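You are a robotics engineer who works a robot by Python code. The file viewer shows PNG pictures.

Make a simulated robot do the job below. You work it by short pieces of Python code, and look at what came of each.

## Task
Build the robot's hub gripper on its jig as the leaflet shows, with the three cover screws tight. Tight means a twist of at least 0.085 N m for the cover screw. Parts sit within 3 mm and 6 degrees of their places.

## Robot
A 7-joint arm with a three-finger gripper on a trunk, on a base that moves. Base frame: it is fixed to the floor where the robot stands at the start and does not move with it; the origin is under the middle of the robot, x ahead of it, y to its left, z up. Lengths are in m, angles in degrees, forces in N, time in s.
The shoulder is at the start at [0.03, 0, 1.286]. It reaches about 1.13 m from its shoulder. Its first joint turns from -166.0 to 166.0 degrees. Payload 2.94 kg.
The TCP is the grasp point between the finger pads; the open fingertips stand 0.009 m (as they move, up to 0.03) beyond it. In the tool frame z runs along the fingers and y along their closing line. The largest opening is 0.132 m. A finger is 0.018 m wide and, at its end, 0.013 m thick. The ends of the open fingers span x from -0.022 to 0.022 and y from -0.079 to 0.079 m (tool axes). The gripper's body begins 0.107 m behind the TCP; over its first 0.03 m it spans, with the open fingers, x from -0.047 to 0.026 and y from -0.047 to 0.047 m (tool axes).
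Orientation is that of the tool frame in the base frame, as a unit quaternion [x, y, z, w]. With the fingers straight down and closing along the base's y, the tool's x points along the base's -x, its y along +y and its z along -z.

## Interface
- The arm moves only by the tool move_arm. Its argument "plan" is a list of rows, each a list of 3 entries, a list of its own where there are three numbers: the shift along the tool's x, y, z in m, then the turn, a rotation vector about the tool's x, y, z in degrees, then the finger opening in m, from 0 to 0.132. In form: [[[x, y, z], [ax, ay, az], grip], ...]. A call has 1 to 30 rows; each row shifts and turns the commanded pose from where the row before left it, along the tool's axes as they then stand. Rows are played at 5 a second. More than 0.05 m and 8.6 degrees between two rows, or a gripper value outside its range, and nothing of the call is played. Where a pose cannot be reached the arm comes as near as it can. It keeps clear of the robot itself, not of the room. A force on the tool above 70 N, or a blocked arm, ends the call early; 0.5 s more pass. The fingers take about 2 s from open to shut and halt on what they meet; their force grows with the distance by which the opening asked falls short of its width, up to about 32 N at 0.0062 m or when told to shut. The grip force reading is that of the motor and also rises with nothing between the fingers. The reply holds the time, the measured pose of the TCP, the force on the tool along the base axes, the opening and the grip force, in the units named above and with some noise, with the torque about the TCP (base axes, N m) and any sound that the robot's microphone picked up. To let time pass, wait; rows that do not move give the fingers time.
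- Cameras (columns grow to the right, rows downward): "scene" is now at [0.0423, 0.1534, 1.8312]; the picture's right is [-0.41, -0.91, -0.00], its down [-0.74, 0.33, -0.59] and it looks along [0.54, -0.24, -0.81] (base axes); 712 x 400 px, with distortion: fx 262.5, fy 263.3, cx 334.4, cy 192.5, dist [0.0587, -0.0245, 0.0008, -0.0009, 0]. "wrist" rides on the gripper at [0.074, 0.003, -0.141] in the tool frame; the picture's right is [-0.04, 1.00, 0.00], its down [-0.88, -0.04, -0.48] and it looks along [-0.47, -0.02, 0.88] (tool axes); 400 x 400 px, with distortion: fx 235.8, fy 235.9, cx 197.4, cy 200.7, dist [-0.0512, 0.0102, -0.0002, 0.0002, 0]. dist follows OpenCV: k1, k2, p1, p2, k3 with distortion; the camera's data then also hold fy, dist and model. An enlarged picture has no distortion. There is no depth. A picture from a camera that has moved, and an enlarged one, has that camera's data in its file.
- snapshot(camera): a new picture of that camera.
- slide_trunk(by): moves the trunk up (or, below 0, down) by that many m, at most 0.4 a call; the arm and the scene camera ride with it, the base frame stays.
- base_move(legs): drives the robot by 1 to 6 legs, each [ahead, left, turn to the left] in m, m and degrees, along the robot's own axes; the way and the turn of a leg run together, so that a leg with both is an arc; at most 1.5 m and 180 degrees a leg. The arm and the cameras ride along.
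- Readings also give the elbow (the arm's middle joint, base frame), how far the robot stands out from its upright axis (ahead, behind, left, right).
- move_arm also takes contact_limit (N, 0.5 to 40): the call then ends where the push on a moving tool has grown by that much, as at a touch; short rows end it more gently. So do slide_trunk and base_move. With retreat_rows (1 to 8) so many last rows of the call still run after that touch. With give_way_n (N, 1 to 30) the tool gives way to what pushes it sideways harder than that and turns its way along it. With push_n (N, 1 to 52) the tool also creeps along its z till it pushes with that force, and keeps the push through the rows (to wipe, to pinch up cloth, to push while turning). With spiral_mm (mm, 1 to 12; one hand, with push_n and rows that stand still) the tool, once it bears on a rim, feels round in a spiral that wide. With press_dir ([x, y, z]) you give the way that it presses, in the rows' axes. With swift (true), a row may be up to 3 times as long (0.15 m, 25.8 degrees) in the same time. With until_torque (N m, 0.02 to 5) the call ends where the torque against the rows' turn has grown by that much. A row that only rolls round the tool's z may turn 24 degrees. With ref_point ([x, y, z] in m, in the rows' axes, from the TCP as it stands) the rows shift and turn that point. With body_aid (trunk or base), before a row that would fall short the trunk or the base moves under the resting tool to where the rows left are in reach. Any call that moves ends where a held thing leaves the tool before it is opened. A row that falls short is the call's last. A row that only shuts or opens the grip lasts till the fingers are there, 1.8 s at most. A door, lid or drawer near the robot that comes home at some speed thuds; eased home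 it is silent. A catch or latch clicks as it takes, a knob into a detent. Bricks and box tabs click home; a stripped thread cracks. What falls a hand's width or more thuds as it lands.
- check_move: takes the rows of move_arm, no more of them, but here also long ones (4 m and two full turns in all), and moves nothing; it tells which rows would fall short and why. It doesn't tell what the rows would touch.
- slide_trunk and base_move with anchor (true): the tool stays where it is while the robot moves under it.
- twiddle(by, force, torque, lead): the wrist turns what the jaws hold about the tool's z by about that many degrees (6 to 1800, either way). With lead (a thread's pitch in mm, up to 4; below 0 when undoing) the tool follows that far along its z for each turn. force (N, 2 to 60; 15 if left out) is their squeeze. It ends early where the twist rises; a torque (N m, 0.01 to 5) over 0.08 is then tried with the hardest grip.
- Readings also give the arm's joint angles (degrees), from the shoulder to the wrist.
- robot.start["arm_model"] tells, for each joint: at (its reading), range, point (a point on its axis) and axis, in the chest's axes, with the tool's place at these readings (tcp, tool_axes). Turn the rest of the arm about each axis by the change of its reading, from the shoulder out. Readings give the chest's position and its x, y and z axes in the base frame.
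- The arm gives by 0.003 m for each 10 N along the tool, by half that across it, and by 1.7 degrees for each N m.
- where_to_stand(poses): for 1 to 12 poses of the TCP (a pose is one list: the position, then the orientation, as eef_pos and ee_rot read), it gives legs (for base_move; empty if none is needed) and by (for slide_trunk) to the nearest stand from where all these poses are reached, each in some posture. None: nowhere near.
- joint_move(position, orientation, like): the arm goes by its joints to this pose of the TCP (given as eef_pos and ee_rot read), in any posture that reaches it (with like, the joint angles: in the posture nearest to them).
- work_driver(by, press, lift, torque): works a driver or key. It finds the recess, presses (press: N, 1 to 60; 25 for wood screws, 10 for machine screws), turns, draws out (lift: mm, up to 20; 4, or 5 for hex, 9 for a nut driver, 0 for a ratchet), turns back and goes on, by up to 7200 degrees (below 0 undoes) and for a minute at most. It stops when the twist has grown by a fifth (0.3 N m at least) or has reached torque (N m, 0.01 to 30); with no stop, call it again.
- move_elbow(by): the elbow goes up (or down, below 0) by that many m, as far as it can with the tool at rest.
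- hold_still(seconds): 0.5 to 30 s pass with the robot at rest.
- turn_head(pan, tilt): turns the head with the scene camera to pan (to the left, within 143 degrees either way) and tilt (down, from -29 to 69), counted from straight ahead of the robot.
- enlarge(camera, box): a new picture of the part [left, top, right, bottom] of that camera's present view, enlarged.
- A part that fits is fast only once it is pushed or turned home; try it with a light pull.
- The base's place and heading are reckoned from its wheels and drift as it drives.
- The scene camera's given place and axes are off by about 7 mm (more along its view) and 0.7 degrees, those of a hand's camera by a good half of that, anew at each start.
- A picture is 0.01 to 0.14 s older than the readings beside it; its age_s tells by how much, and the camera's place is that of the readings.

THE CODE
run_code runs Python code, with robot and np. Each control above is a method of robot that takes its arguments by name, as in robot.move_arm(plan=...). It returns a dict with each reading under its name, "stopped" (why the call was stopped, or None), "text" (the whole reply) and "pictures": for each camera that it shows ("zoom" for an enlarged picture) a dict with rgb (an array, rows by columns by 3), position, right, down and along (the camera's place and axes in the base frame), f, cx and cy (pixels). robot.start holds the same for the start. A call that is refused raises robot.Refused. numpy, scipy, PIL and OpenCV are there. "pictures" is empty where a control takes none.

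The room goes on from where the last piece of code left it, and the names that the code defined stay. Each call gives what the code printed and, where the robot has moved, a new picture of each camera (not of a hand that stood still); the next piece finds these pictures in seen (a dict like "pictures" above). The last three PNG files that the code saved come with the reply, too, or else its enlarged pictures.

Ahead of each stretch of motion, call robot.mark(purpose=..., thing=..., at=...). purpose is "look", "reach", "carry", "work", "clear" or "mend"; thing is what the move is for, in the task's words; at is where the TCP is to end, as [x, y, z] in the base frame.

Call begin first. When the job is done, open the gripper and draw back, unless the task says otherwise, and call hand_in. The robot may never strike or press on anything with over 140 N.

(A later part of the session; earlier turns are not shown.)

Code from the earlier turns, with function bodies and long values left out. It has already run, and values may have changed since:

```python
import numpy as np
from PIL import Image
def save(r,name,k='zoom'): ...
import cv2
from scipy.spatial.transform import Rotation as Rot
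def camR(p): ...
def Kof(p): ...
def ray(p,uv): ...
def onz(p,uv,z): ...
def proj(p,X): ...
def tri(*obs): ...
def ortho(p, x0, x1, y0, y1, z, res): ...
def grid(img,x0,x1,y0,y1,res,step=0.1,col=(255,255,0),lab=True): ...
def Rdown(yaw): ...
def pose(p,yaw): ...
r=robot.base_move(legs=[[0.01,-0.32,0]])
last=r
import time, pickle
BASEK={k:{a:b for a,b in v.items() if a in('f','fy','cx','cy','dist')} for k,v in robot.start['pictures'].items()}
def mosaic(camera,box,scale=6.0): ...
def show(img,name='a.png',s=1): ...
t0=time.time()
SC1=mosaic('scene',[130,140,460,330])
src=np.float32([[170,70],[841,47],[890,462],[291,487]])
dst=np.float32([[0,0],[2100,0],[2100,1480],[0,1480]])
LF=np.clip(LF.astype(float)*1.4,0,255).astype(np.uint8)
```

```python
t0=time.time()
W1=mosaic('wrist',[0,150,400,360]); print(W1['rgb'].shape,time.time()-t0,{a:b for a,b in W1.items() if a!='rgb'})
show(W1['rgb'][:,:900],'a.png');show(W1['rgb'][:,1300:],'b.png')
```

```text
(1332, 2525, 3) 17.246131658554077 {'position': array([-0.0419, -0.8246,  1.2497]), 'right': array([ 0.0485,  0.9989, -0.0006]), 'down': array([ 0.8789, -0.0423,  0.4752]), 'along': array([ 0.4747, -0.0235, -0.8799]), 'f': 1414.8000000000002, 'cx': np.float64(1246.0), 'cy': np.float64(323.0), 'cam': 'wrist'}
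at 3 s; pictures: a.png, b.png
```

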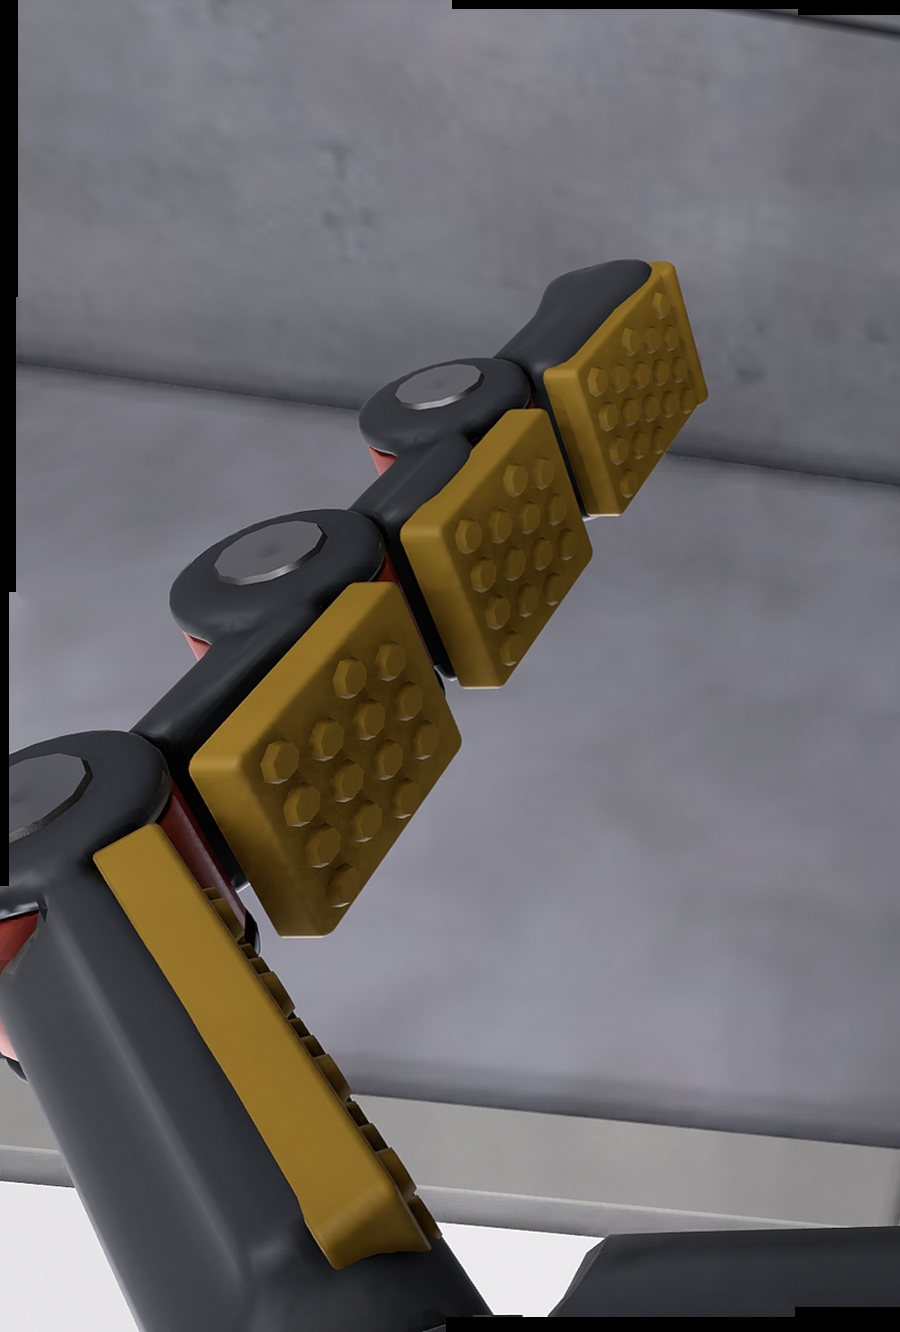

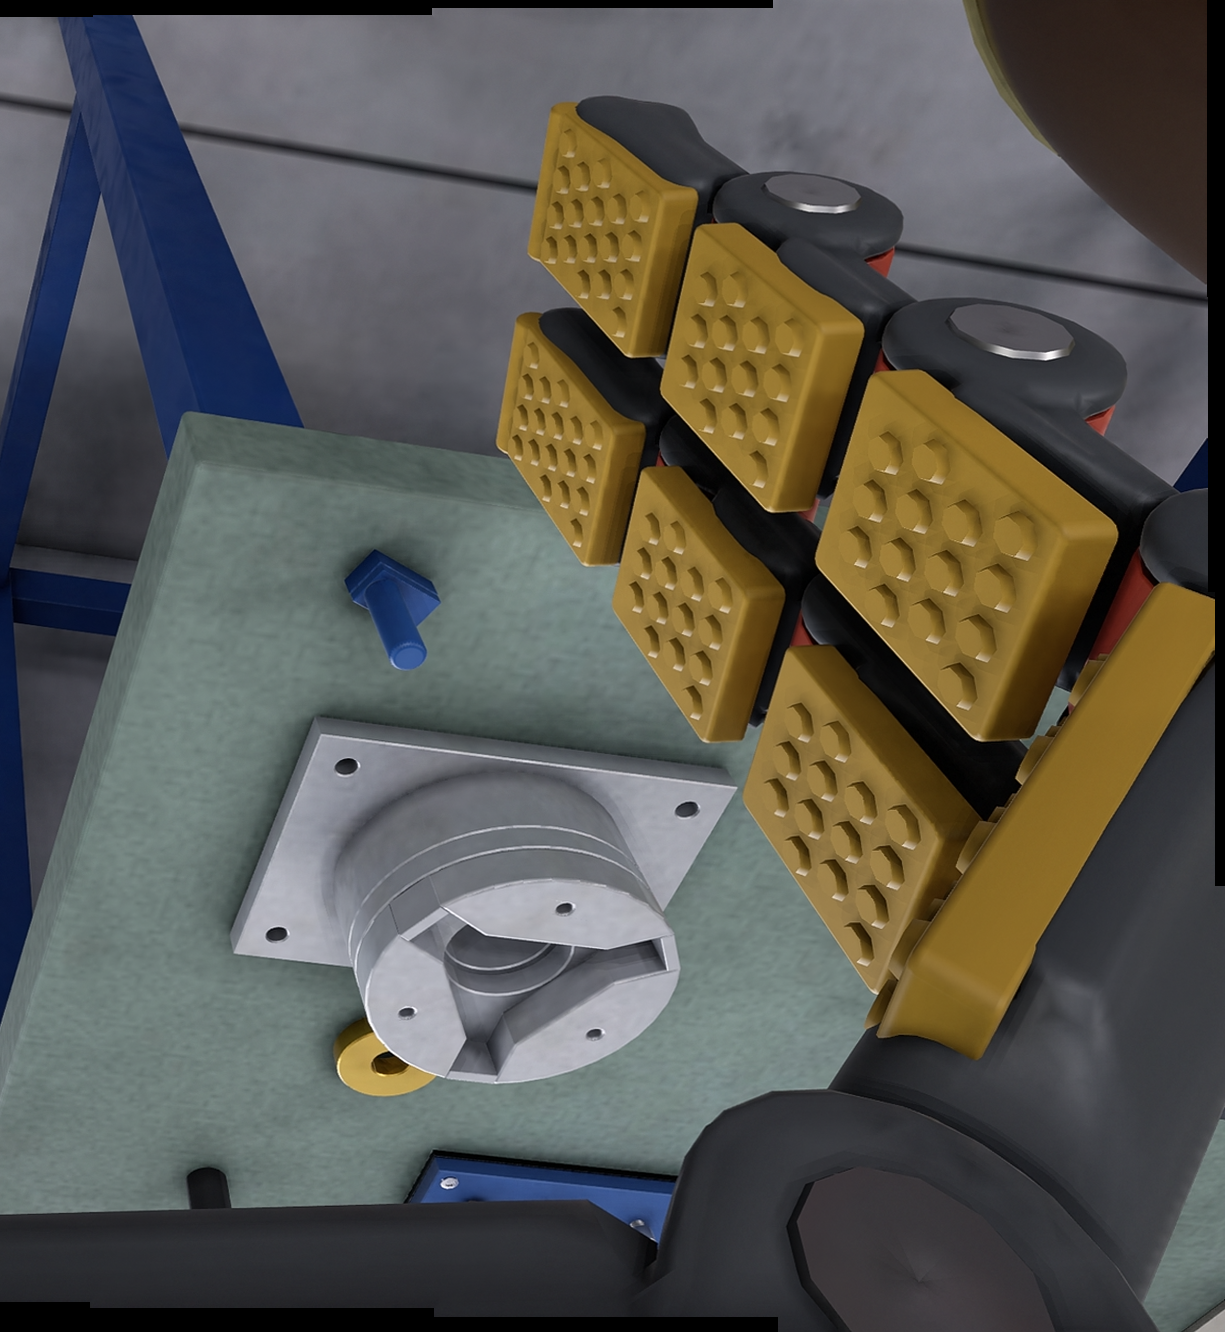

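```python
LOG=[]
def Tof(r): return np.array(r['eef_pos'],float),Rot.from_quat(r['ee_rot'])
def logr(r):
    if 'wrist' in r.get('pictures',{}):
        p=r['pictures']['wrist']; t,R=Tof(r)
        LOG.append((R.inv().apply(p['position']-t),(R.inv()*Rot.from_matrix(camR(p))).as_rotvec()))
logr(robot.start);logr(last);print(LOG)
def camtool():
    return np.mean([l[0] for l in LOG],0),Rot.from_rotvec([l[1] for l in LOG]).mean()
def intool(p):
    t,R=camtool();M=R.as_matrix();q=dict(p);q.update(position=t,right=M[:,0],down=M[:,1],along=M[:,2]);return q
def onplane(p,uv,ax,val):
    d=np.atleast_2d(ray(p,uv));o=np.array(p['position']);return o+d*((val-o[ax])/d[:,ax])[:,None]
q=intool(W1)
print(onplane(q,[(675,265),(706,398),(577,375),(622,514)],1,-0.066))
print(onplane(q,[(1856,105),(1829,258),(1817,315),(1797,450),(1970,195),(1928,355),(1918,428),(1886,563)],1,0.066))
H={'nL':((1556,650),(1987,809)),'nR':((1747,616),(1646,766)),'tN':((1666,591),(1865,908)),'tL':((1582,517),(1895,1034)),'tR':((1685,499),(1707,1012)),'cL':((1543,673),(2036,787)),'cR':((1773,631),(1621,735)),'fingertop':((1832,708),(1707,655))}
for k,(a,b) in H.items(): print(k,*tri((SC1,a),(W1,b)))
for z in (0.88,0.89):
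  print(z,'flange',onz(SC1,[(1556,650),(1747,616),(1514,527),(1543,673),(1773,631),(1489,514),(1707,478)],z))
  print('jig',onz(SC1,[(855,587),(1123,544),(1157,741),(866,792),(893,620),(1092,587)],z))
```

```text
[(array([ 0.073 ,  0.0036, -0.1418]), array([-0.3812, -0.3994,  1.5762]))]
[[ 0.0036 -0.066   0.0062]
 [-0.014  -0.066   0.0053]
 [ 0.0045 -0.066  -0.0206]
 [-0.0128 -0.066  -0.0202]]
[[ 0.0193  0.066   0.0015]
 [ 0.0012  0.066   0.0017]
 [-0.0064  0.066   0.0023]
 [-0.0245  0.066   0.0015]
 [ 0.0203  0.066  -0.025 ]
 [ 0.0031  0.066  -0.0237]
 [-0.0045  0.066  -0.0248]
 [-0.0214  0.066  -0.0243]]
nL [ 0.3599 -0.5684  0.8759] [0.0135 0.0135]
nR [ 0.3267 -0.695   0.8811] [0.014 0.014]
tN [ 0.3487 -0.6334  0.9261] [0.0127 0.0127]
tL [ 0.4148 -0.6132  0.9264] [0.0119 0.0119]
tR [ 0.3968 -0.6811  0.9288] [0.0117 0.0117]
cL [ 0.3503 -0.5524  0.8751] [0.0136 0.0136]
cR [ 0.3113 -0.7046  0.8808] [0.0145 0.0145]
fingertop [ 0.2476 -0.6901  0.9113] [0.0155 0.0155]
0.88 flange [[ 0.3471 -0.5571  0.88  ]
 [ 0.3159 -0.6838  0.88  ]
 [ 0.4358 -0.5788  0.88  ]
 [ 0.337  -0.5411  0.88  ]
 [ 0.3001 -0.6929  0.88  ]
 [ 0.4515 -0.5684  0.88  ]
 [ 0.4135 -0.7207  0.88  ]]
jig [[ 0.5778 -0.1572  0.88  ]
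 [ 0.5338 -0.3316  0.88  ]
 [ 0.3979 -0.2981  0.88  ]
 [ 0.4418 -0.123   0.88  ]
 [ 0.5446 -0.173   0.88  ]
 [ 0.5128 -0.3006  0.88  ]]
0.89 flange [[ 0.344  -0.5531  0.89  ]
 [ 0.3131 -0.6785  0.89  ]
 [ 0.4317 -0.5746  0.89  ]
 [ 0.3341 -0.5373  0.89  ]
 [ 0.2975 -0.6875  0.89  ]
 [ 0.4473 -0.5643  0.89  ]
 [ 0.4097 -0.7149  0.89  ]]
jig [[ 0.5723 -0.1574  0.89  ]
 [ 0.5287 -0.3299  0.89  ]
 [ 0.3942 -0.2968  0.89  ]
 [ 0.4377 -0.1236  0.89  ]
 [ 0.5394 -0.173   0.89  ]
 [ 0.5079 -0.2993  0.89  ]]
at 3 s; pictures: none, as the robot has not moved
```

```python
from scipy.spatial.transform import Slerp
def logr(r):
    p=r.get('pictures',{}).get('wrist')
    if p is None: p=robot.snapshot(camera='wrist')['pictures']['wrist']
    t,R=Tof(r)
    LOG.append((R.inv().apply(p['position']-t),(R.inv()*Rot.from_matrix(camR(p))).as_rotvec()))
    return p
logr(last)
def toolpose(p=None):
    if p is None: p=robot.snapshot(camera='wrist')['pictures']['wrist']
    t,Rc=camtool(); R=Rot.from_matrix(camR(p))*Rc.inv()
    return np.array(p['position'])-R.apply(t),R
def yawof(R):
    M=(R*Rot.from_quat([0,1,0,0]).inv()); e=M.as_euler('zyx',degrees=True); z=R.apply([0,0,1]); return np.array([e[0],np.degrees(z[0]),np.degrees(z[1])])
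def curve(P,blend):
    P=[np.array(p,float) for p in P]; pts=[P[0]];par=[0.]
    for i in range(1,len(P)-1):
        a,b,c=P[i-1],P[i],P[i+1];la,lc=np.linalg.norm(b-a),np.linalg.norm(c-b)
        bl=blend[i-1] if hasattr(blend,'__len__') else blend
        ra,rc=min(bl,la*(0.5 if i>1 else 0.75)),min(bl,lc*(0.5 if i<len(P)-2 else 0.75))
        s,e=b+(a-b)*ra/max(la,1e-9),b+(c-b)*rc/max(lc,1e-9)
        u0,u1=i-ra/max(la,1e-9),i+rc/max(lc,1e-9)
        for t in np.linspace(0,1,21): pts.append((1-t)**2*s+2*t*(1-t)*b+t*t*e);par.append((1-t)**2*u0+2*t*(1-t)*i+t*t*u1)
    pts.append(P[-1]);par.append(len(P)-1.)
    pts=np.array(pts);par=np.array(par);u=np.linspace(0,len(P)-1,2001)
    return u,np.stack([np.interp(u,par,pts[:,k]) for k in range(3)],1)
def mkrows(start,wps,grip,vmax=0.045,wmax=8.0,blend=0.05,ease=True,minrows=1):
    # wps: list of (pos,Rot); grip: number or list, one per leg
    P=[start[0]]+[w[0] for w in wps];Rs=Rot.concatenate([start[1]]+[w[1] for w in wps])
    u,X=curve(P,blend);sl=Slerp(np.arange(len(P)),Rs);RR=sl(u)
    dl=np.linalg.norm(np.diff(X,axis=0),axis=1)/vmax;da=np.degrees((RR[:-1].inv()*RR[1:]).magnitude())/wmax
    s=np.r_[0,np.cumsum(np.maximum(np.maximum(dl,da),1e-9))];S=s[-1]
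    n=max(minrows,int(np.ceil(S+(1.2 if ease and S>1 else 0))))
    w=np.ones(n)
    if ease and n>=3: w[0]=0.55;w[-1]=0.35;w[-2]=0.85 if n>3 else 1
    while S*w.max()/w.sum()>1.05: w=np.insert(w,1,1.)
    ss=np.cumsum(w)/w.sum()*S;uu=np.interp(ss,s,u).clip(0,len(P)-1)
    rows=[];p,R=np.array(start[0],float),start[1]
    for x in uu:
        pn=np.array([np.interp(x,u,X[:,k]) for k in range(3)]);Rn=sl(x)
        g=grip[min(int(x-1e-9),len(grip)-1)] if hasattr(grip,'__len__') else grip
        rows.append([R.inv().apply(pn-p).tolist(),np.degrees((R.inv()*Rn).as_rotvec()).tolist(),float(g)]);p,R=pn,Rn
    return rows
HIST=[]
def report(r,tgt=None):
    global last,CUR
    last=r;p=logr(r);CUR=toolpose(p);HIST.append((r['time_s'],CUR,r.get('joint angles'),tgt))
    print('t',r['time_s'],'tcp',CUR[0],'yaw,lean',np.round(yawof(CUR[1]),2),'| read',r['eef_pos'],'F',r['force'],'M',r['moment'],'w',r['width'],'gf',r['gripper_force'],'stop:',r['stopped'])
    if tgt is not None: print('   err mm',np.round((CUR[0]-tgt[0])*1000,2),'deg',np.round(np.degrees((CUR[1]*tgt[1].inv()).as_rotvec()),2),'q',r['joint angles'],'trunk',r['trunk travel left (down, up)'])
    extra=[l for l in r['text'].split('\n') if l.split(':')[0] not in('time_s','eef_pos','ee_rot','force','moment','width','gripper_force','joint angles','elbow','trunk travel left (down, up)','robot x, y, heading','stands out','chest position','chest axes','head pan, tilt')]
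    if extra: print('   ',extra)
    return r
def go(wps,grip,check=True,start=None,opts={},tail=0,**kw):
    st=start or toolpose(); rows=mkrows(st,wps,grip,**kw)
    rows+=[[[0,0,0],[0,0,0],rows[-1][2]]]*tail
    assert len(rows)<=30,len(rows)
    if check:
        c=robot.check_move(plan=rows)
        if check=='only': print(len(rows),c['text']);return c
        if 'short' in c['text'] and 'no row' not in c['text'].lower(): print('CHECK:',c['text']);raise RuntimeError('check')
    r=robot.move_arm(plan=rows,**opts)
    return report(r,wps[-1])
print(LOG,toolpose()[0])
go([([0.37,-0.632,1.05],Rdown(-13.8))],0.132,check='only')
```

```text
[(array([ 0.073 ,  0.0036, -0.1418]), array([-0.3812, -0.3994,  1.5762])), (array([ 0.074 ,  0.0021, -0.1402]), array([-0.3816, -0.3991,  1.5769]))] [ 0.0316 -0.8278  1.1087]
10 every row is in reach
at 3 s; pictures: scene, wrist
```

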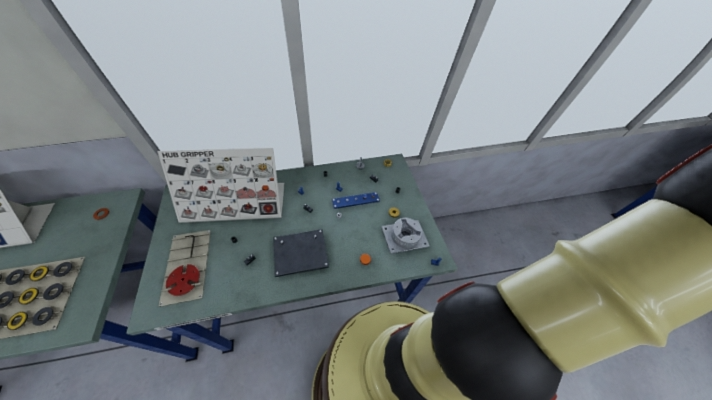

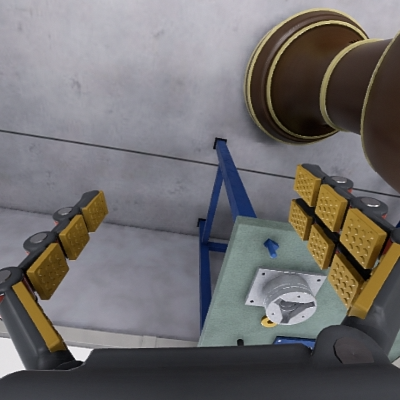

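```python
def camtool():
    t=np.clip(np.mean([l[0] for l in LOG]+[np.array([0.074,0.003,-0.141])]*8,0),[0.0735,0.0025,-0.1415],[0.0745,0.0035,-0.1405])
    return t,Rot.from_rotvec([l[1] for l in LOG]).mean()
def go(wps,grip,check=True,start=None,opts={},tail=0,**kw):
    st=start or toolpose(); rows=mkrows(st,wps,grip,**kw)
    rows+=[[[0,0,0],[0,0,0],rows[-1][2]]]*tail
    assert len(rows)<=30,len(rows)
    if check:
        c=robot.check_move(plan=rows)
        if check=='only': print(len(rows),c['text']);return c
        if 'every row is in reach' not in c['text']: print('CHECK:',c['text']);raise RuntimeError('check')
    r=robot.move_arm(plan=rows,**opts)
    return report(r,wps[-1])
robot.mark(purpose='reach',thing='housing',at=[0.37,-0.632,1.04])
go([([0.37,-0.632,1.04],Rdown(-13.8))],0.132)
W2=mosaic('wrist',[0,0,400,350],4); show(W2,'a.png',0.75)
```

```text
t 5.9 tcp [ 0.3696 -0.6317  1.0382] yaw,lean [-13.67  -0.14  -0.06] | read [0.3683, -0.6314, 1.0394] F [1.0, -0.3, -0.4] M [-0.02, 0.0, 0.02] w 0.1319 gf 0.1 stop: None
   err mm [-0.44  0.33 -1.82] deg [-0.06  0.14  0.13] q [42.2, 2.6, 41.0, 105.6, -0.1, 30.6, -28.7] trunk [-0.35, 0.19]
    ["joints allow a turn about the tool's z of: [200.0, -140.0]"]
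at 6 s; pictures: scene, wrist, a.png
```

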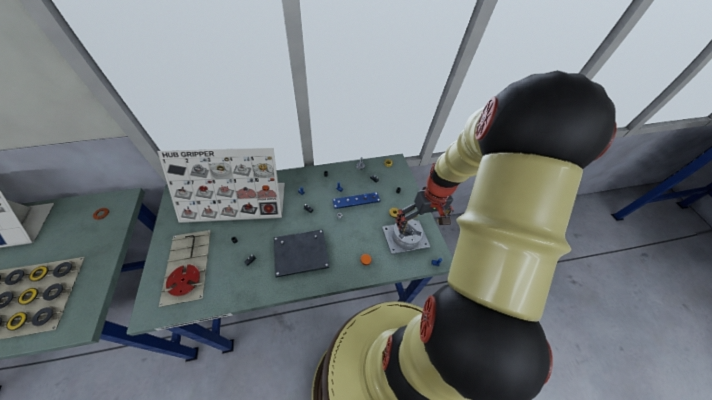

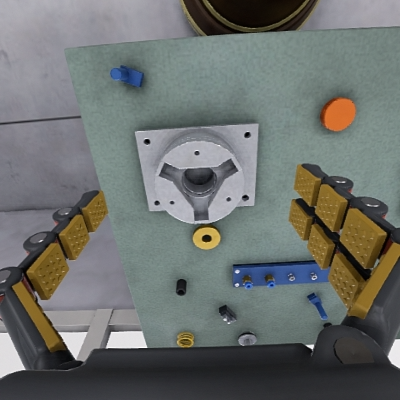

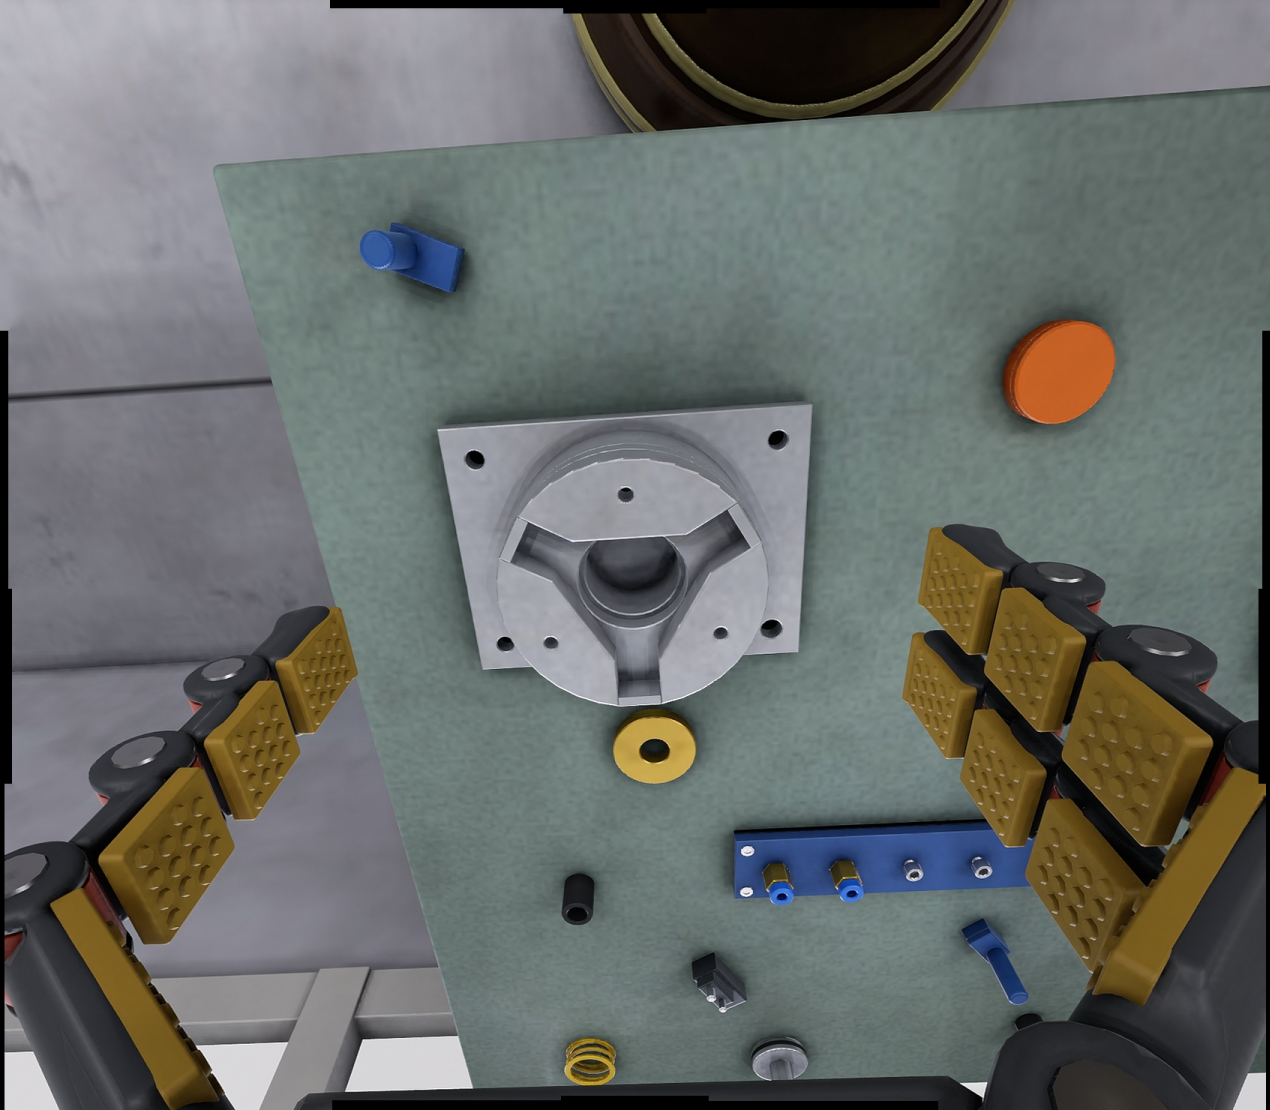

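```python
W2z=mosaic('wrist',[120,105,280,260],6); show(W2z,'a.png')
def bp(img,s1=1.2,s2=8):
    g=cv2.cvtColor(img,cv2.COLOR_RGB2GRAY).astype(np.float32); g=np.log(g+5)
    return cv2.GaussianBlur(g,(0,0),s1)-cv2.GaussianBlur(g,(0,0),s2)
def green(img):
    f=cv2.GaussianBlur(img,(0,0),1.5).astype(np.float32)+1; r,g,b=f[...,0],f[...,1],f[...,2]
    return (g/r>1.08)&(g/r<1.5)&(g/b>0.97)&(g/b<1.25)&(g>45)
box=(0.15,0.6,-0.8,-0.35);ims=[]
for p in (W1,W2,SC1):
    o=ortho(p,*box,0.868,0.0005); b=bp(o); ims.append(np.clip(128+b*4000,0,255).astype(np.uint8)*green(o))
show(np.hstack([i[400:,300:] for i in ims]),'b.png')
```

```text
at 6 s; pictures: a.png, b.png
```

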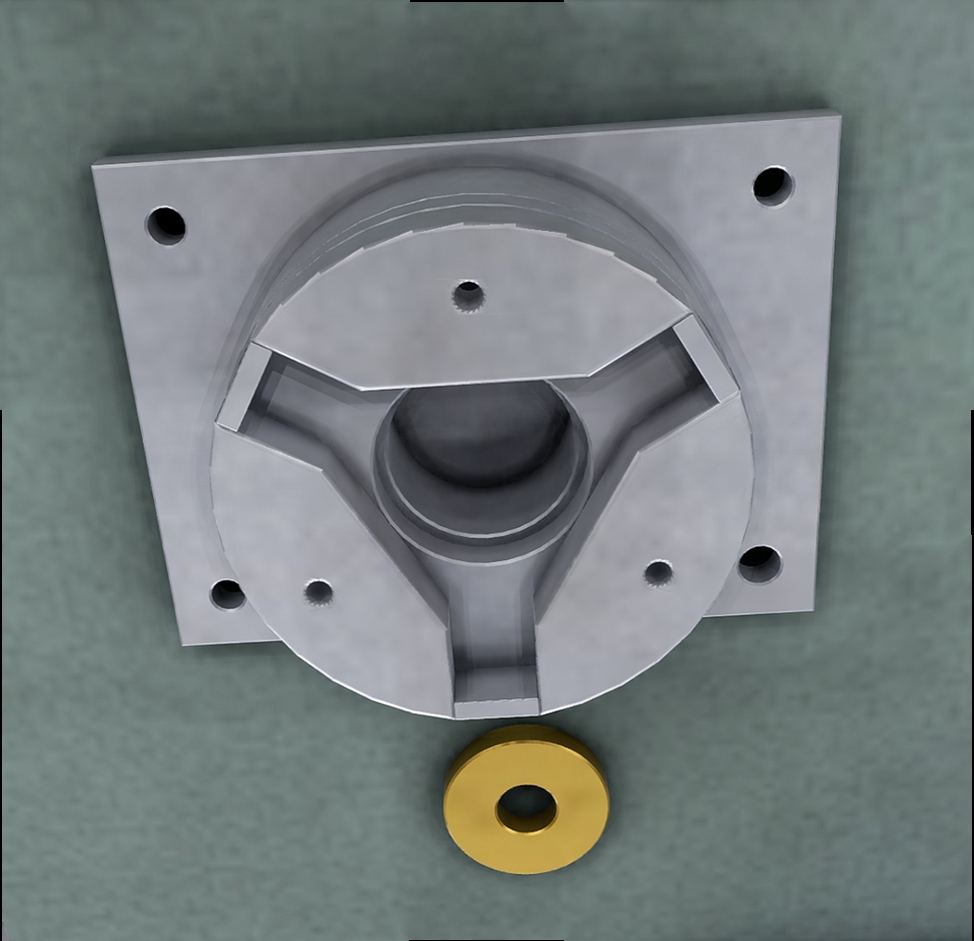

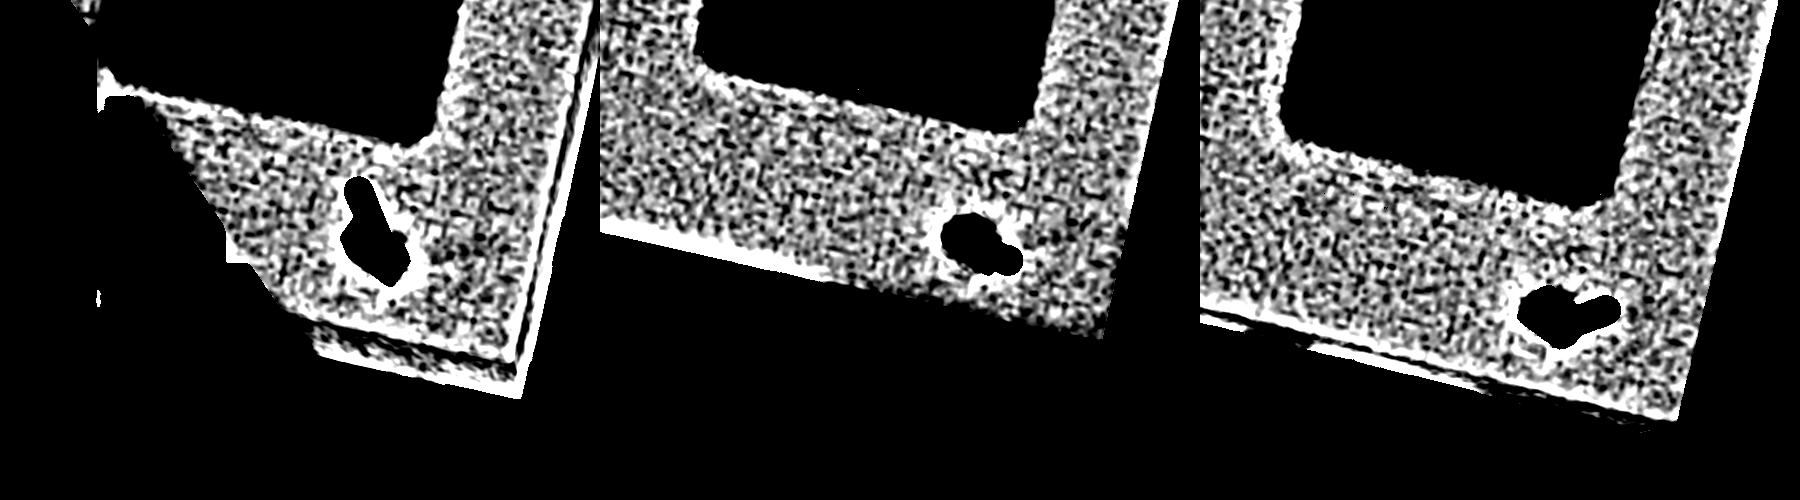

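```python
from scipy.optimize import least_squares
def withpose(p,t,R):
    M=R.as_matrix() if hasattr(R,'as_matrix') else R;q=dict(p);q.update(position=np.array(t),right=M[:,0],down=M[:,1],along=M[:,2]);return q
def corr(p,d):  # d: translation, rotvec in camera axes
    M=camR(p);return withpose(p,p['position']+M@d[:3],M@Rot.from_rotvec(d[3:]).as_matrix())
def texo(p,box,z,res=0.0005):
    dist=abs(p['position'][2]-z);px=dist/p['f']
    q=p
    if px<res*0.6:
        q=dict(p);q['rgb']=cv2.GaussianBlur(p['rgb'],(0,0),0.4*res/px)
    o=ortho(q,*box,z,res);m=green(o)
    # only points ahead of the camera
    H,W=m.shape;xs=box[1]-(np.arange(H)+.5)*res;ys=box[3]-(np.arange(W)+.5)*res
    a=np.array(p['along']);o3=p['position'];m&=((xs[:,None]-o3[0])*a[0]+(ys[None,:]-o3[1])*a[1]+(z-o3[2])*a[2])>0.02
    m=cv2.erode(m.astype(np.uint8),np.ones((7,7),np.uint8)).astype(np.float32)
    g=np.log(cv2.cvtColor(o,cv2.COLOR_RGB2GRAY).astype(np.float32)+5)
    nb=lambda s:cv2.GaussianBlur(g*m,(0,0),s)/np.maximum(cv2.GaussianBlur(m,(0,0),s),1e-3)
    return np.clip(nb(1.0)-nb(4.5),-0.06,0.06)*m,m
def subpk(c):
    _,v,_,(x,y)=cv2.minMaxLoc(c)
    if x<1 or y<1 or x>=c.shape[1]-1 or y>=c.shape[0]-1: return 0,0,0
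    w=c[y-1:y+2,x-1:x+2].astype(float);g=np.array([w[1,2]-w[1,0],w[2,1]-w[0,1]])/2
    Hh=np.array([[w[1,2]+w[1,0]-2*v,(w[2,2]+w[0,0]-w[0,2]-w[2,0])/4],[0,w[2,1]+w[0,1]-2*v]]);Hh[1,0]=Hh[0,1]
    try:d=-np.linalg.solve(Hh,g)
    except: return 0,0,0
    if abs(d).max()>1: return 0,0,0
    return v,x+d[0],y+d[1]
def match(pa,pb,box,z,rad=8,ps=40,step=24,thr=0.55,res=0.0005):
    A,ma=texo(pa,box,z,res);B,mb=texo(pb,box,z,res);H,W=A.shape;XA=[];XB=[];V=[]
    for y in range(rad,H-ps-rad,step):
        for x in range(rad,W-ps-rad,step):
            if ma[y:y+ps,x:x+ps].mean()<0.9: continue
            if rad<20 and mb[y:y+ps,x:x+ps].mean()<0.9: continue
            S=B[y-rad:y+ps+rad,x-rad:x+ps+rad]
            if S.std()<1e-4: continue
            c=cv2.matchTemplate(S+np.random.randn(*S.shape).astype(np.float32)*1e-4,A[y:y+ps,x:x+ps],cv2.TM_CCOEFF_NORMED);v,dx,dy=subpk(c)
            if v<thr: continue
            cy,cx=y+ps/2,x+ps/2
            XA.append([box[1]-cy*res,box[3]-cx*res,z]);XB.append([box[1]-(cy+dy-rad)*res,box[3]-(cx+dx-rad)*res,z]);V.append(v)
    if len(XA)<3: return None
    XA,XB=np.array(XA),np.array(XB)
    return proj(pa,XA),proj(pb,XB),np.array(V),XB-XA
box=(0.1,0.95,-0.9,-0.25)
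M21=match(W2,W1,box,0.868,rad=50,step=30);M2s=match(W2,SC1,box,0.868,rad=100,step=40,thr=0.5)
for M in(M21,M2s): print(len(M[2]),np.median(M[2]),np.percentile(M[3],[10,50,90],axis=0))
```

```text
217 0.930310070514679 [[-0.0073 -0.0044  0.    ]
 [-0.0057 -0.0039  0.    ]
 [-0.0049 -0.003   0.    ]]
332 0.915409654378891 [[-0.0381  0.0035  0.    ]
 [-0.0341  0.0071  0.    ]
 [-0.0295  0.0127  0.    ]]
at 6 s; pictures: none, as the robot has not moved
```

```python
VIEWS={};MATCH=[];EST={};CAL={'dW':np.zeros(6),'zt':0.868}
def light(p): return {k:v for k,v in p.items() if k!='rgb'}
def nrm(p,uv): return np.c_[(uv[:,0]-p['cx'])/p['f'],(uv[:,1]-p['cy'])/p['f'],np.ones(len(uv))]
def addmatch(a,b,M,maxn=120):
    if M is None: return
    d=M[3][:,:2];X=onz(VIEWS[a] if a not in EST else est(a),M[0],CAL['zt'])[:,:2];X=X-X.mean(0)
    A=np.c_[np.ones(len(X)),X,X**2,X[:,0]*X[:,1]] if len(X)>25 else np.ones((len(X),1))
    ok=np.linalg.norm(d-np.median(d,0),axis=1)<0.012
    for th in(0.004,0.0015,0.0006,0.0004):
        if ok.sum()<3:return
        c=np.linalg.lstsq(A[ok],d[ok],rcond=None)[0];ok=np.linalg.norm(A@c-d,axis=1)<(th if len(X)>25 else max(th,0.001))
    idx=np.where(ok)[0]
    if len(idx)>maxn: idx=idx[np.linspace(0,len(idx)-1,maxn).astype(int)]
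    MATCH.append((a,b,nrm(VIEWS[a],M[0][idx]),nrm(VIEWS[b],M[1][idx])));return len(idx)
def est(n,p=None): return withpose(VIEWS[n] if p is None else p,*EST[n])
def ba(sp=0.0004,sr=0.05,verbose=True):
    names=list(VIEWS);ix={n:i for i,n in enumerate(names)}
    P0=[(np.array(VIEWS[n]['position']),camR(VIEWS[n])) for n in names];isw=[VIEWS[n]['cam']=='wrist' for n in names]
    def poses(x):
        out=[];RW=Rot.from_rotvec(x[3:6]).as_matrix();D=x[9:].reshape(-1,6);RD=Rot.from_rotvec(D[:,3:]).as_matrix()
        for i,(t,M) in enumerate(P0):
            if isw[i]: t=t+M@x[:3];M=M@RW
            out.append((t+M@D[i,:3],M@RD[i]))
        return out
    def f(x,split=False):
        PP=poses(x);res=[]
        for a,b,na,nb in MATCH:
            XX=[]
            for (t,M),n in((PP[ix[a]],na),(PP[ix[b]],nb)):
                d=n@M.T;XX.append(t[:2]+d[:,:2]*((x[6]-t[2])/d[:,2])[:,None])
            res.append(((XX[0]-XX[1])/0.00015).ravel())
        if split: return res
        Rt=Rot.from_rotvec([x[7],x[8],0]).as_matrix()
        pr=[x[:3]/0.003,x[3:6]/np.radians(0.45),x[7:9]/1e-3]
        D=x[9:].reshape(-1,6)
        for i in range(len(names)):
            s=np.r_[[sp]*3,[np.radians(sr)]*3] if isw[i] else np.r_[[0.01]*3,[np.radians(1.0)]*3]
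            pr.append(D[i]/s)
        if 'tprior' in CAL: pr.append((camtool()[1].apply(x[:3])-CAL['tprior'][0])/CAL['tprior'][1])
        return np.concatenate(res+pr)
    x0=np.r_[CAL['dW'],CAL['zt'],0,0,np.concatenate([CAL.get(('d',n),np.zeros(6)) for n in names])]
    s=least_squares(f,x0,x_scale=1e-3,loss='soft_l1',f_scale=3.0,max_nfev=30);x=s.x
    CAL['dW']=x[:6];CAL['zt']=x[6]
    for n,P,d in zip(names,poses(x),x[9:].reshape(-1,6)): EST[n]=P;CAL[('d',n)]=d
    if verbose:
        sd=np.sqrt(np.diag(np.linalg.inv(s.jac.T@s.jac)));Rc=camtool()[1]
        print('dW tool mm',Rc.apply(x[:3])*1e3,'deg',np.degrees(Rc.apply(x[3:6])),'sd(cam)',sd[:3]*1e3,np.degrees(sd[3:6]),'zt',round(x[6],5),round(sd[6],5))
        for n in names[-verbose if verbose is not True else 0:]:
            d=CAL[('d',n)];M=camR(VIEWS[n]);print('  ',n,np.round(M@d[:3]*1e3,2),np.round(np.degrees(M@d[3:]),3))
        print('   rms mm',[round(float(np.sqrt((r**2).mean())*0.15),3) for r in f(x,True)][-10:])
VIEWS.update(W1=W1,W2=W2,SC1=SC1)
print(addmatch('W2','W1',M21),addmatch('W2','SC1',M2s,250));ba()
```

```text
120 250
dW tool mm [ 1.2891 -0.315  -0.1953] deg [-0.0568  0.0237  0.1906] sd(cam) [2.7505 2.836  2.8598] [0.0363 0.0668 0.1091] zt 0.86021 0.00303
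   W1 [ 0.02 -0.01 -0.26] [0.038 0.018 0.004]
   W2 [-0.04  0.01  0.26] [-0.04  -0.008 -0.006]
   SC1 [13.76 -3.33 -2.36] [-0.485 -0.574  1.08 ]
   rms mm [0.061, 0.09]
at 6 s; pictures: none, as the robot has not moved
```

```python
CAL['tprior']=(np.array([0.003,-0.001,0.003]),np.array([0.001,0.0007,0.0015]));ba()
from scipy.ndimage import map_coordinates
def circ(c,r,z,a0=0,a1=360,n=None):
    n=n or max(8,int(abs(a1-a0)/360*min(80,max(28,r*4000))));a=np.radians(np.linspace(a0,a1,n))
    return np.c_[c[0]+r*np.cos(a),c[1]+r*np.sin(a),np.full(n,z)]
def seg(a,b,n=14,m=0.08):
    t=np.linspace(m,1-m,n)[:,None];return np.array(a,float)*(1-t)+np.array(b,float)*t
def loc(c,yaw):
    cs,sn=np.cos(np.radians(yaw)),np.sin(np.radians(yaw))
    return lambda u,v,z=0.:np.array([c[0]+cs*u-sn*v,c[1]+sn*u+cs*v,z])
def pj(p,X):
    Y=(X-p['position'])@np.array([p['right'],p['down'],p['along']]).T;return np.c_[Y[:,0]/Y[:,2]*p['f']+p['cx'],Y[:,1]/Y[:,2]*p['f']+p['cy']]
def fit(model,views,par,free,rads=(2.0,1.0,0.6,0.4),minG=2.0,prior=None,verbose=True,blur=0.9):
    # model(par,viewindex)-> list of polylines or (polyline,polarity); rads in mm
    par=dict(par);G=[cv2.GaussianBlur(p['rgb'].astype(np.float32),(0,0),blur) for p in views]
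    sc=np.array([1. if k.startswith(('yaw','ang')) else 1e-3 for k in free])
    def mdl(pp,i): return [(c if isinstance(c,tuple) else (c,0)) for c in model(pp,i)]
    ns=[[len(c) for c,_ in mdl(par,i)] for i in range(len(views))]
    def pts(pp,i):
        out=[]
        for (c,_),n in zip(mdl(pp,i),ns[i]):
            if len(c)!=n: t=np.linspace(0,len(c)-1,n);c=np.stack([np.interp(t,np.arange(len(c)),c[:,k]) for k in range(3)],1)
            out.append(c)
        return out
    for rad in rads:
        obs=[]
        for i,p in enumerate(views):
            C=pts(par,i);U=[];N=[];PL=[]
            if not C: obs.append(None);continue
            for c,(_,pl) in zip(C,mdl(par,i)):
                u=pj(p,c);t=np.gradient(u,axis=0);t/=np.linalg.norm(t,axis=1)[:,None]+1e-9;U.append(u);N.append(np.c_[t[:,1],-t[:,0]]);PL+=[pl]*len(u)
            U,N,PL=np.vstack(U),np.vstack(N),np.array(PL);mmpx=np.linalg.norm(np.vstack(C).mean(0)-p['position'])/p['f']*1e3
            R=max(2.0,rad/mmpx);s=np.arange(-R-1,R+1.01,0.25);T=np.c_[-N[:,1],N[:,0]]
            V=0
            for tt in(-1.5,0,1.5):
                Q=U[:,None]+N[:,None]*s[None,:,None]+T[:,None]*tt
                V=V+np.stack([map_coordinates(G[i][...,k],[Q[...,1],Q[...,0]],order=1,mode='nearest') for k in range(3)],-1)/3
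            D=(V[:,4:]-V[:,:-4]);ss=s[2:-2];g=np.sqrt((D**2).mean(-1));sg=D.mean(-1)
            g=np.where((PL[:,None]!=0)&(sg*PL[:,None]<0),0,g)
            k=np.argmax(g*(1-0.35*(ss/R)**2),1);gm=g[np.arange(len(k)),k]
            off=np.zeros(len(k))
            for j in range(len(k)):
                a,b=max(0,k[j]-6),min(len(ss),k[j]+7);w=np.clip(g[j,a:b]-0.7*gm[j],0,None)+1e-9;off[j]=(w*ss[a:b]).sum()/w.sum()
            ok=(gm>minG)&(k>0)&(k<len(ss)-1)&(U[:,0]>2)&(U[:,1]>2)&(U[:,0]<G[i].shape[1]-3)&(U[:,1]<G[i].shape[0]-3)
            obs.append((U+N*off[:,None],N,ok,mmpx))
        def f(x):
            pp=dict(par);pp.update({k:par[k]+v for k,v in zip(free,x*sc)});res=[x*0.02]
            for i,(p,o) in enumerate(zip(views,obs)):
                if o is None: continue
                res.append((((pj(p,np.vstack(pts(pp,i)))-o[0])*o[1]).sum(1))[o[2]])
            for k,(m,sd) in (prior or {}).items(): res.append([(pp[k]-m)/sd*3])
            return np.concatenate(res)
        s=least_squares(f,np.zeros(len(free)),loss='cauchy',f_scale=1.0,diff_step=None)
        par.update({k:par[k]+v for k,v in zip(free,s.x*sc)})
    if verbose:
        r=s.fun[len(free):];print({k:round(float(par[k]),2 if k.startswith(('yaw','ang')) else 5) for k in free},'n',len(r),'/',sum(map(sum,ns)),'med px',round(float(np.median(abs(r))),2))
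    return par
def overlay(p,curves,S=None,pad=30,size=700,gain=1.0,col=(255,0,255)):
    curves=[c[0] if isinstance(c,tuple) else c for c in curves];U=[pj(p,np.atleast_2d(c)) for c in curves];A=np.vstack(U)
    lo=np.floor(A.min(0)-pad).astype(int);hi=np.ceil(A.max(0)+pad).astype(int);S=S or size/max(hi-lo)
    M=np.array([[S,0,-lo[0]*S],[0,S,-lo[1]*S]]);im=cv2.warpAffine(p['rgb'],M,tuple(((hi-lo)*S).astype(int)),flags=cv2.INTER_CUBIC)
    if gain!=1: im=(255*(im/255.)**(1/gain)).astype(np.uint8)
    for u in U:
        for q in (u-lo)*S: cv2.circle(im,tuple(np.round(q*16).astype(int)),16,col,-1,cv2.LINE_AA,4)
    return im
def hcat(ims):
    h=max(i.shape[0] for i in ims);return np.hstack([np.pad(i,((0,h-i.shape[0]),(0,4),(0,0))) for i in ims])
w2=est('W2',W2z);w1=est('W1');sc=est('SC1')
Z={'nL':(773,186),'nR':(166,226),'tN':(469,296),'tL':(658,572),'tR':(318,591),'cL':(841,116),'cR':(92,166)}
HP={}
for k,(a,b) in H.items():
    if k in Z: HP[k],e=tri((sc,a),(w1,b),(w2,Z[k]));print(k,HP[k],e*1e3)
```

```text
dW tool mm [ 2.8253 -0.955   2.3422] deg [-0.0568  0.0237  0.1412] sd(cam) [0.6795 1.0615 1.2693] [0.0363 0.0544 0.082 ] zt 0.85757 0.00148
   W1 [ 0.02  0.   -0.25] [0.038 0.017 0.004]
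   W2 [-0.03  0.01  0.26] [-0.04  -0.008 -0.006]
   SC1 [11.68 -3.67 -4.72] [-0.485 -0.574  1.13 ]
   rms mm [0.061, 0.09]
nL [ 0.3808 -0.5688  0.8671] [0.1514 0.0654 0.1167]
nR [ 0.3519 -0.6982  0.8671] [0.2757 0.0677 0.2422]
tN [ 0.3717 -0.6344  0.9162] [0.215  0.1764 0.1319]
tL [ 0.4391 -0.6132  0.9167] [0.1404 0.0279 0.1579]
tR [ 0.4237 -0.6829  0.9166] [0.5335 0.2794 0.2559]
cL [ 0.3703 -0.5526  0.867 ] [0.2699 0.1848 0.2708]
cR [ 0.3359 -0.7084  0.8669] [0.4347 0.3437 0.2946]
at 6 s; pictures: none, as the robot has not moved
```

```python
def housing(P,i):
    L=loc((P['x'],P['y']),P['yaw']);zt,zf=P['zt'],P['zf'];C=[]
    for a in(180,60,-60): C.append(circ(L(P['rs']*np.cos(np.radians(a)),P['rs']*np.sin(np.radians(a))),P['rh'],zt))
    C+= [circ(L(-P['hu'],P['hv']),P['rf'],zf),circ(L(-P['hu'],-P['hv']),P['rf'],zf)]
    if i!=1: C.append(circ(L(P['hu2'],P['hv']),P['rp'],zf,*((-120,150) if i==0 else (0,360))))
    if i!=2: C.append(circ(L(P['hu2'],-P['hv']),P['rp2'],zf))
    a,b=P['a'],P['b']
    C+=[seg(L(-a,-b,zf),L(-a,b,zf),30)]
    if i!=1: C+=[seg(L(-a,b,zf),L(a,b,zf),30)]
    if i!=2: C+=[seg(L(-a,-b,zf),L(a,-b,zf),30)]
    for a0 in(12,132,252): C.append(circ((P['x'],P['y']),P['R'],zt,a0+P['yaw'],a0+96+P['yaw'],24))
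    return C
c=(HP['tN']+HP['tL']+HP['tR'])/3
PH=dict(x=c[0],y=c[1],yaw=-12.6,zt=0.9165,zf=0.867,rs=0.041,rh=0.003,hu=0.044,hu2=0.044,hv=0.0663,rf=0.0042,rp=0.0048,rp2=0.0042,a=0.058,b=0.080,R=0.0545)
PH=fit(housing,[w2,w1,sc],PH,list(PH))
show(hcat([overlay(p,housing(PH,i),size=900 if i==0 else 500) for i,p in enumerate([w2,w1,sc])]),'a.png')
print('jig',onz(sc,[(855,587),(1123,544),(1157,741),(866,792)],0.868))
print('pins',onz(sc,[(893,620),(1092,587)],0.866),onz(sc,[(892.5,606),(1091,573)],0.882))
J=ortho(sc,0.40,0.64,-0.37,-0.11,0.866,0.00025);show(grid((255*(J/255.)**0.7).astype(np.uint8),0.40,0.64,-0.37,-0.11,0.00025,0.02),'b.png')
```

```text
{'x': 0.41181, 'y': -0.64366, 'yaw': -12.55, 'zt': 0.91599, 'zf': 0.86694, 'rs': 0.04114, 'rh': 0.00275, 'hu': 0.04631, 'hu2': 0.04605, 'hv': 0.06621, 'rf': 0.00409, 'rp': 0.0051, 'rp2': 0.00408, 'a': 0.06041, 'b': 0.08017, 'R': 0.05494} n 947 / 951 med px 0.24
jig [[ 0.6056 -0.1582  0.868 ]
 [ 0.565  -0.3358  0.868 ]
 [ 0.4259 -0.3044  0.868 ]
 [ 0.4665 -0.1264  0.868 ]]
pins [[ 0.5732 -0.1748  0.866 ]
 [ 0.5439 -0.305   0.866 ]] [[ 0.5746 -0.1774  0.882 ]
 [ 0.5458 -0.306   0.882 ]]
at 6 s; pictures: a.png, b.png
```

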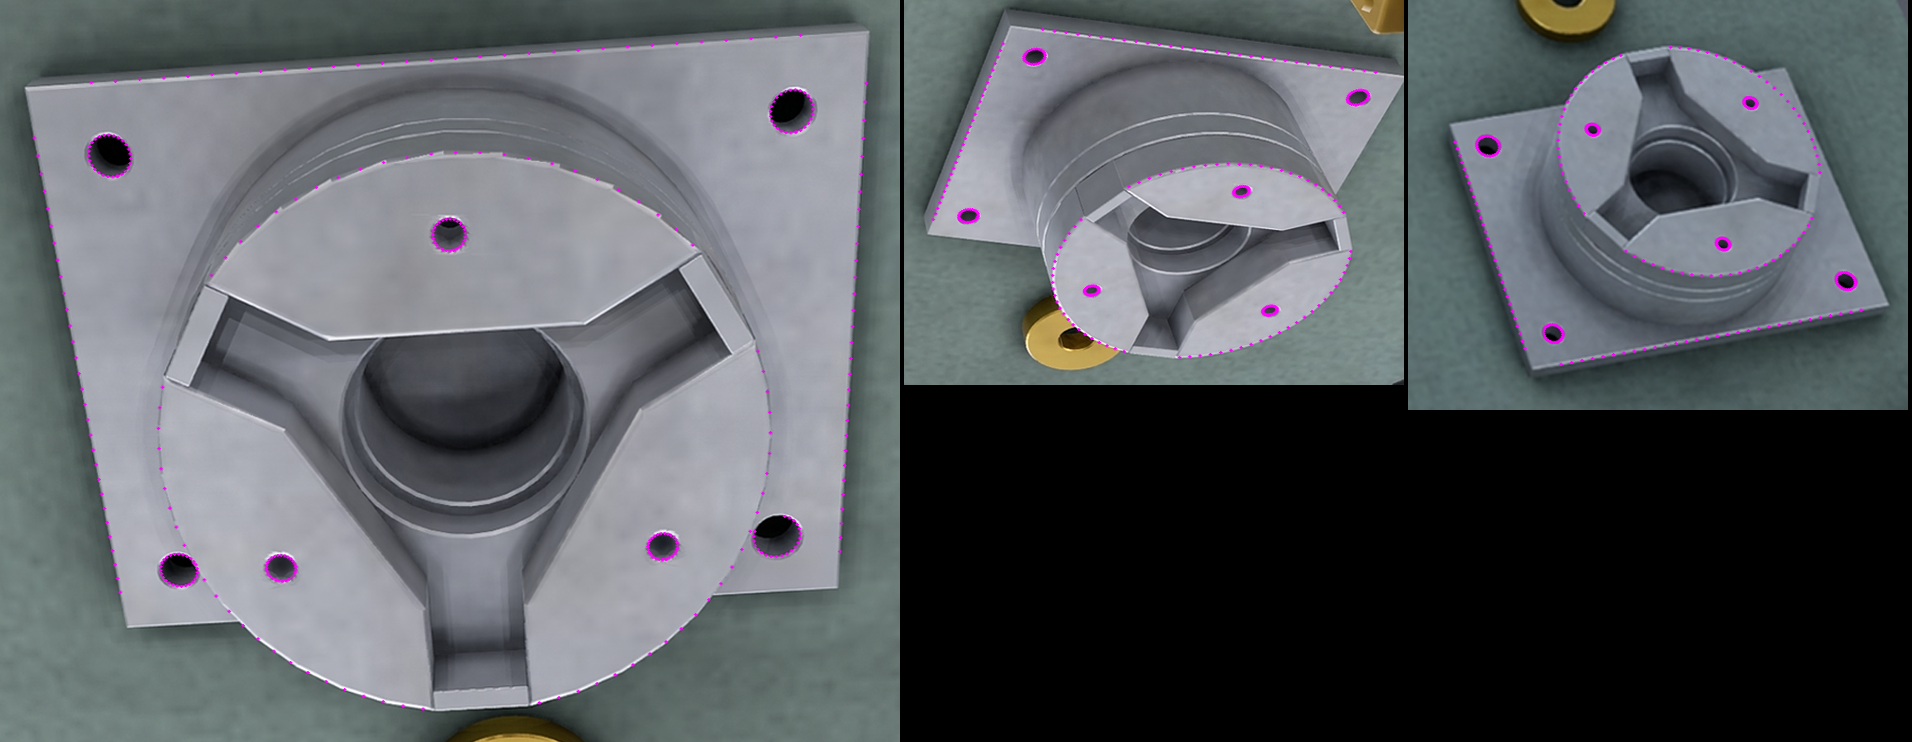

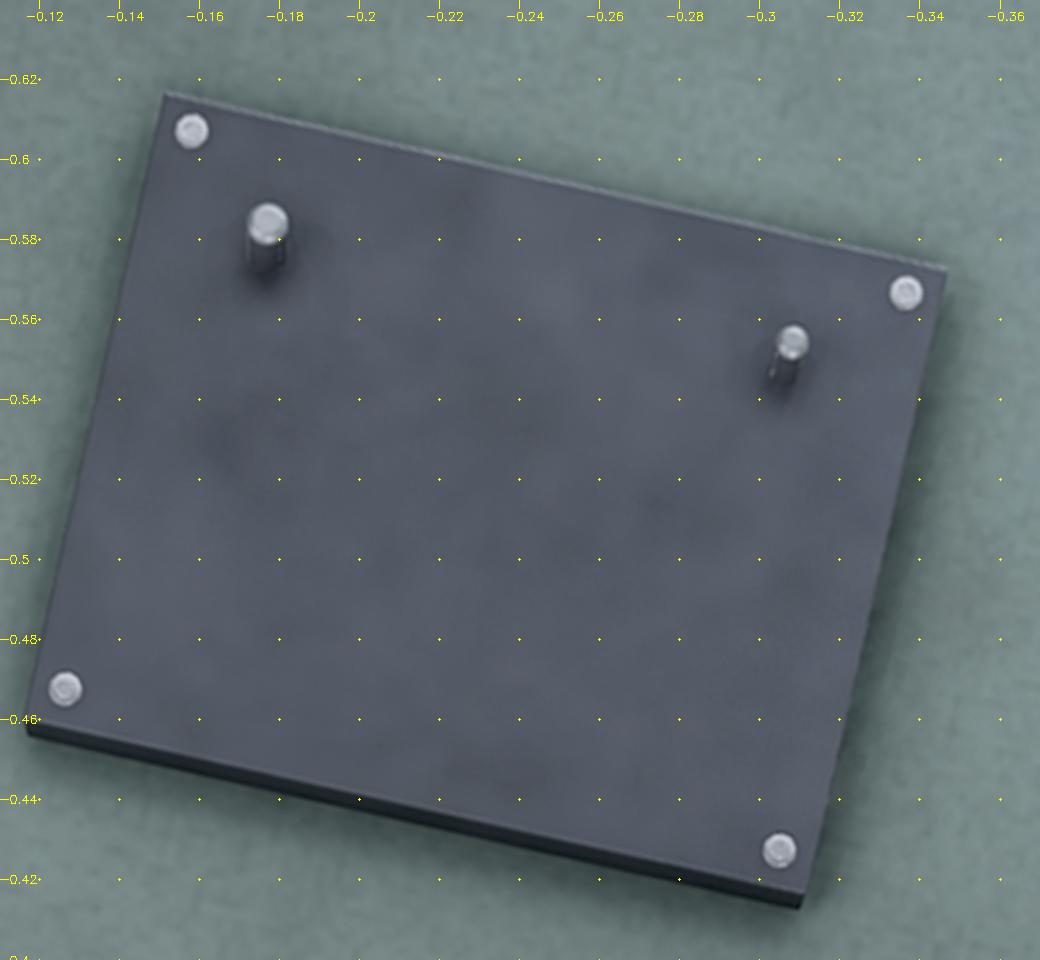

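```python
robot.mark(purpose='reach',thing='housing',at=[0.4118,-0.6437,0.899])
Rg=Rdown(-12.55)
go([([0.4118,-0.6437,0.975],Rg),([0.4118,-0.6437,0.899],Rg)],0.132,vmax=0.03,blend=0.04)
def tablebox(p,z,R=0.33):
    c=np.array(p['position'])[:2]+np.array(p['along'])[:2]*0.25
    return (max(0.15,c[0]-R),min(1.1,c[0]+R),max(-0.92,c[1]-R),min(0.42,c[1]+R))
def addview(n,p=None,refs=('SC1',),solve=True,rad=10,verbose=2):
    if p is None: p=mosaic('wrist',[0,0,400,350],3)
    VIEWS[n]=p;q=corr(p,CAL['dW']) if p['cam']=='wrist' else withpose(p,*EST['SC1']);EST[n]=(q['position'],camR(q));out=[]
    for b in refs:
        M=match(est(n),est(b),tablebox(q,CAL['zt']) if p['cam']=='wrist' else (0.15,1.1,-0.92,0.42),CAL['zt'],rad=rad,step=16 if q['position'][2]<1.12 else 24)
        out.append(addmatch(n,b,M))
    print(n,'matches',out)
    if solve: ba(verbose=verbose)
    return est(n)
w3=addview('W3',refs=('SC1','W2'),verbose=True); show(w3,'a.png')
```

```text
t 7.6 tcp [ 0.4141 -0.6423  0.9008] yaw,lean [-12.92  -0.05  -0.03] | read [0.4137, -0.6429, 0.9006] F [0.3, 0.3, -0.2] M [-0.01, 0.01, -0.04] w 0.1319 gf 0.1 stop: None
   err mm [2.31 1.37 1.77] deg [-0.03  0.05 -0.37] q [39.6, 20.6, 46.2, 93.1, 0.0, 19.9, -27.0] trunk [-0.35, 0.19]
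    ["joints allow a turn about the tool's z of: [200.0, -140.0]"]
W3 matches [120, 120]
dW tool mm [ 2.7426 -1.0725  2.3431] deg [-0.0747  0.0601  0.0834] sd(cam) [0.6773 1.0593 1.2688] [0.0316 0.046  0.0705] zt 0.85783 0.00142
   W1 [ 0.2   0.07 -0.07] [ 0.024 -0.018  0.001]
   W2 [-0.05  0.39  0.49] [-0.062 -0.034 -0.011]
   SC1 [11.53 -3.68 -4.48] [-0.482 -0.563  1.179]
   W3 [-0.19 -0.47 -0.39] [0.043 0.062 0.008]
   rms mm [0.061, 0.09, 0.081, 0.051]
at 8 s; pictures: scene, wrist, a.png
```

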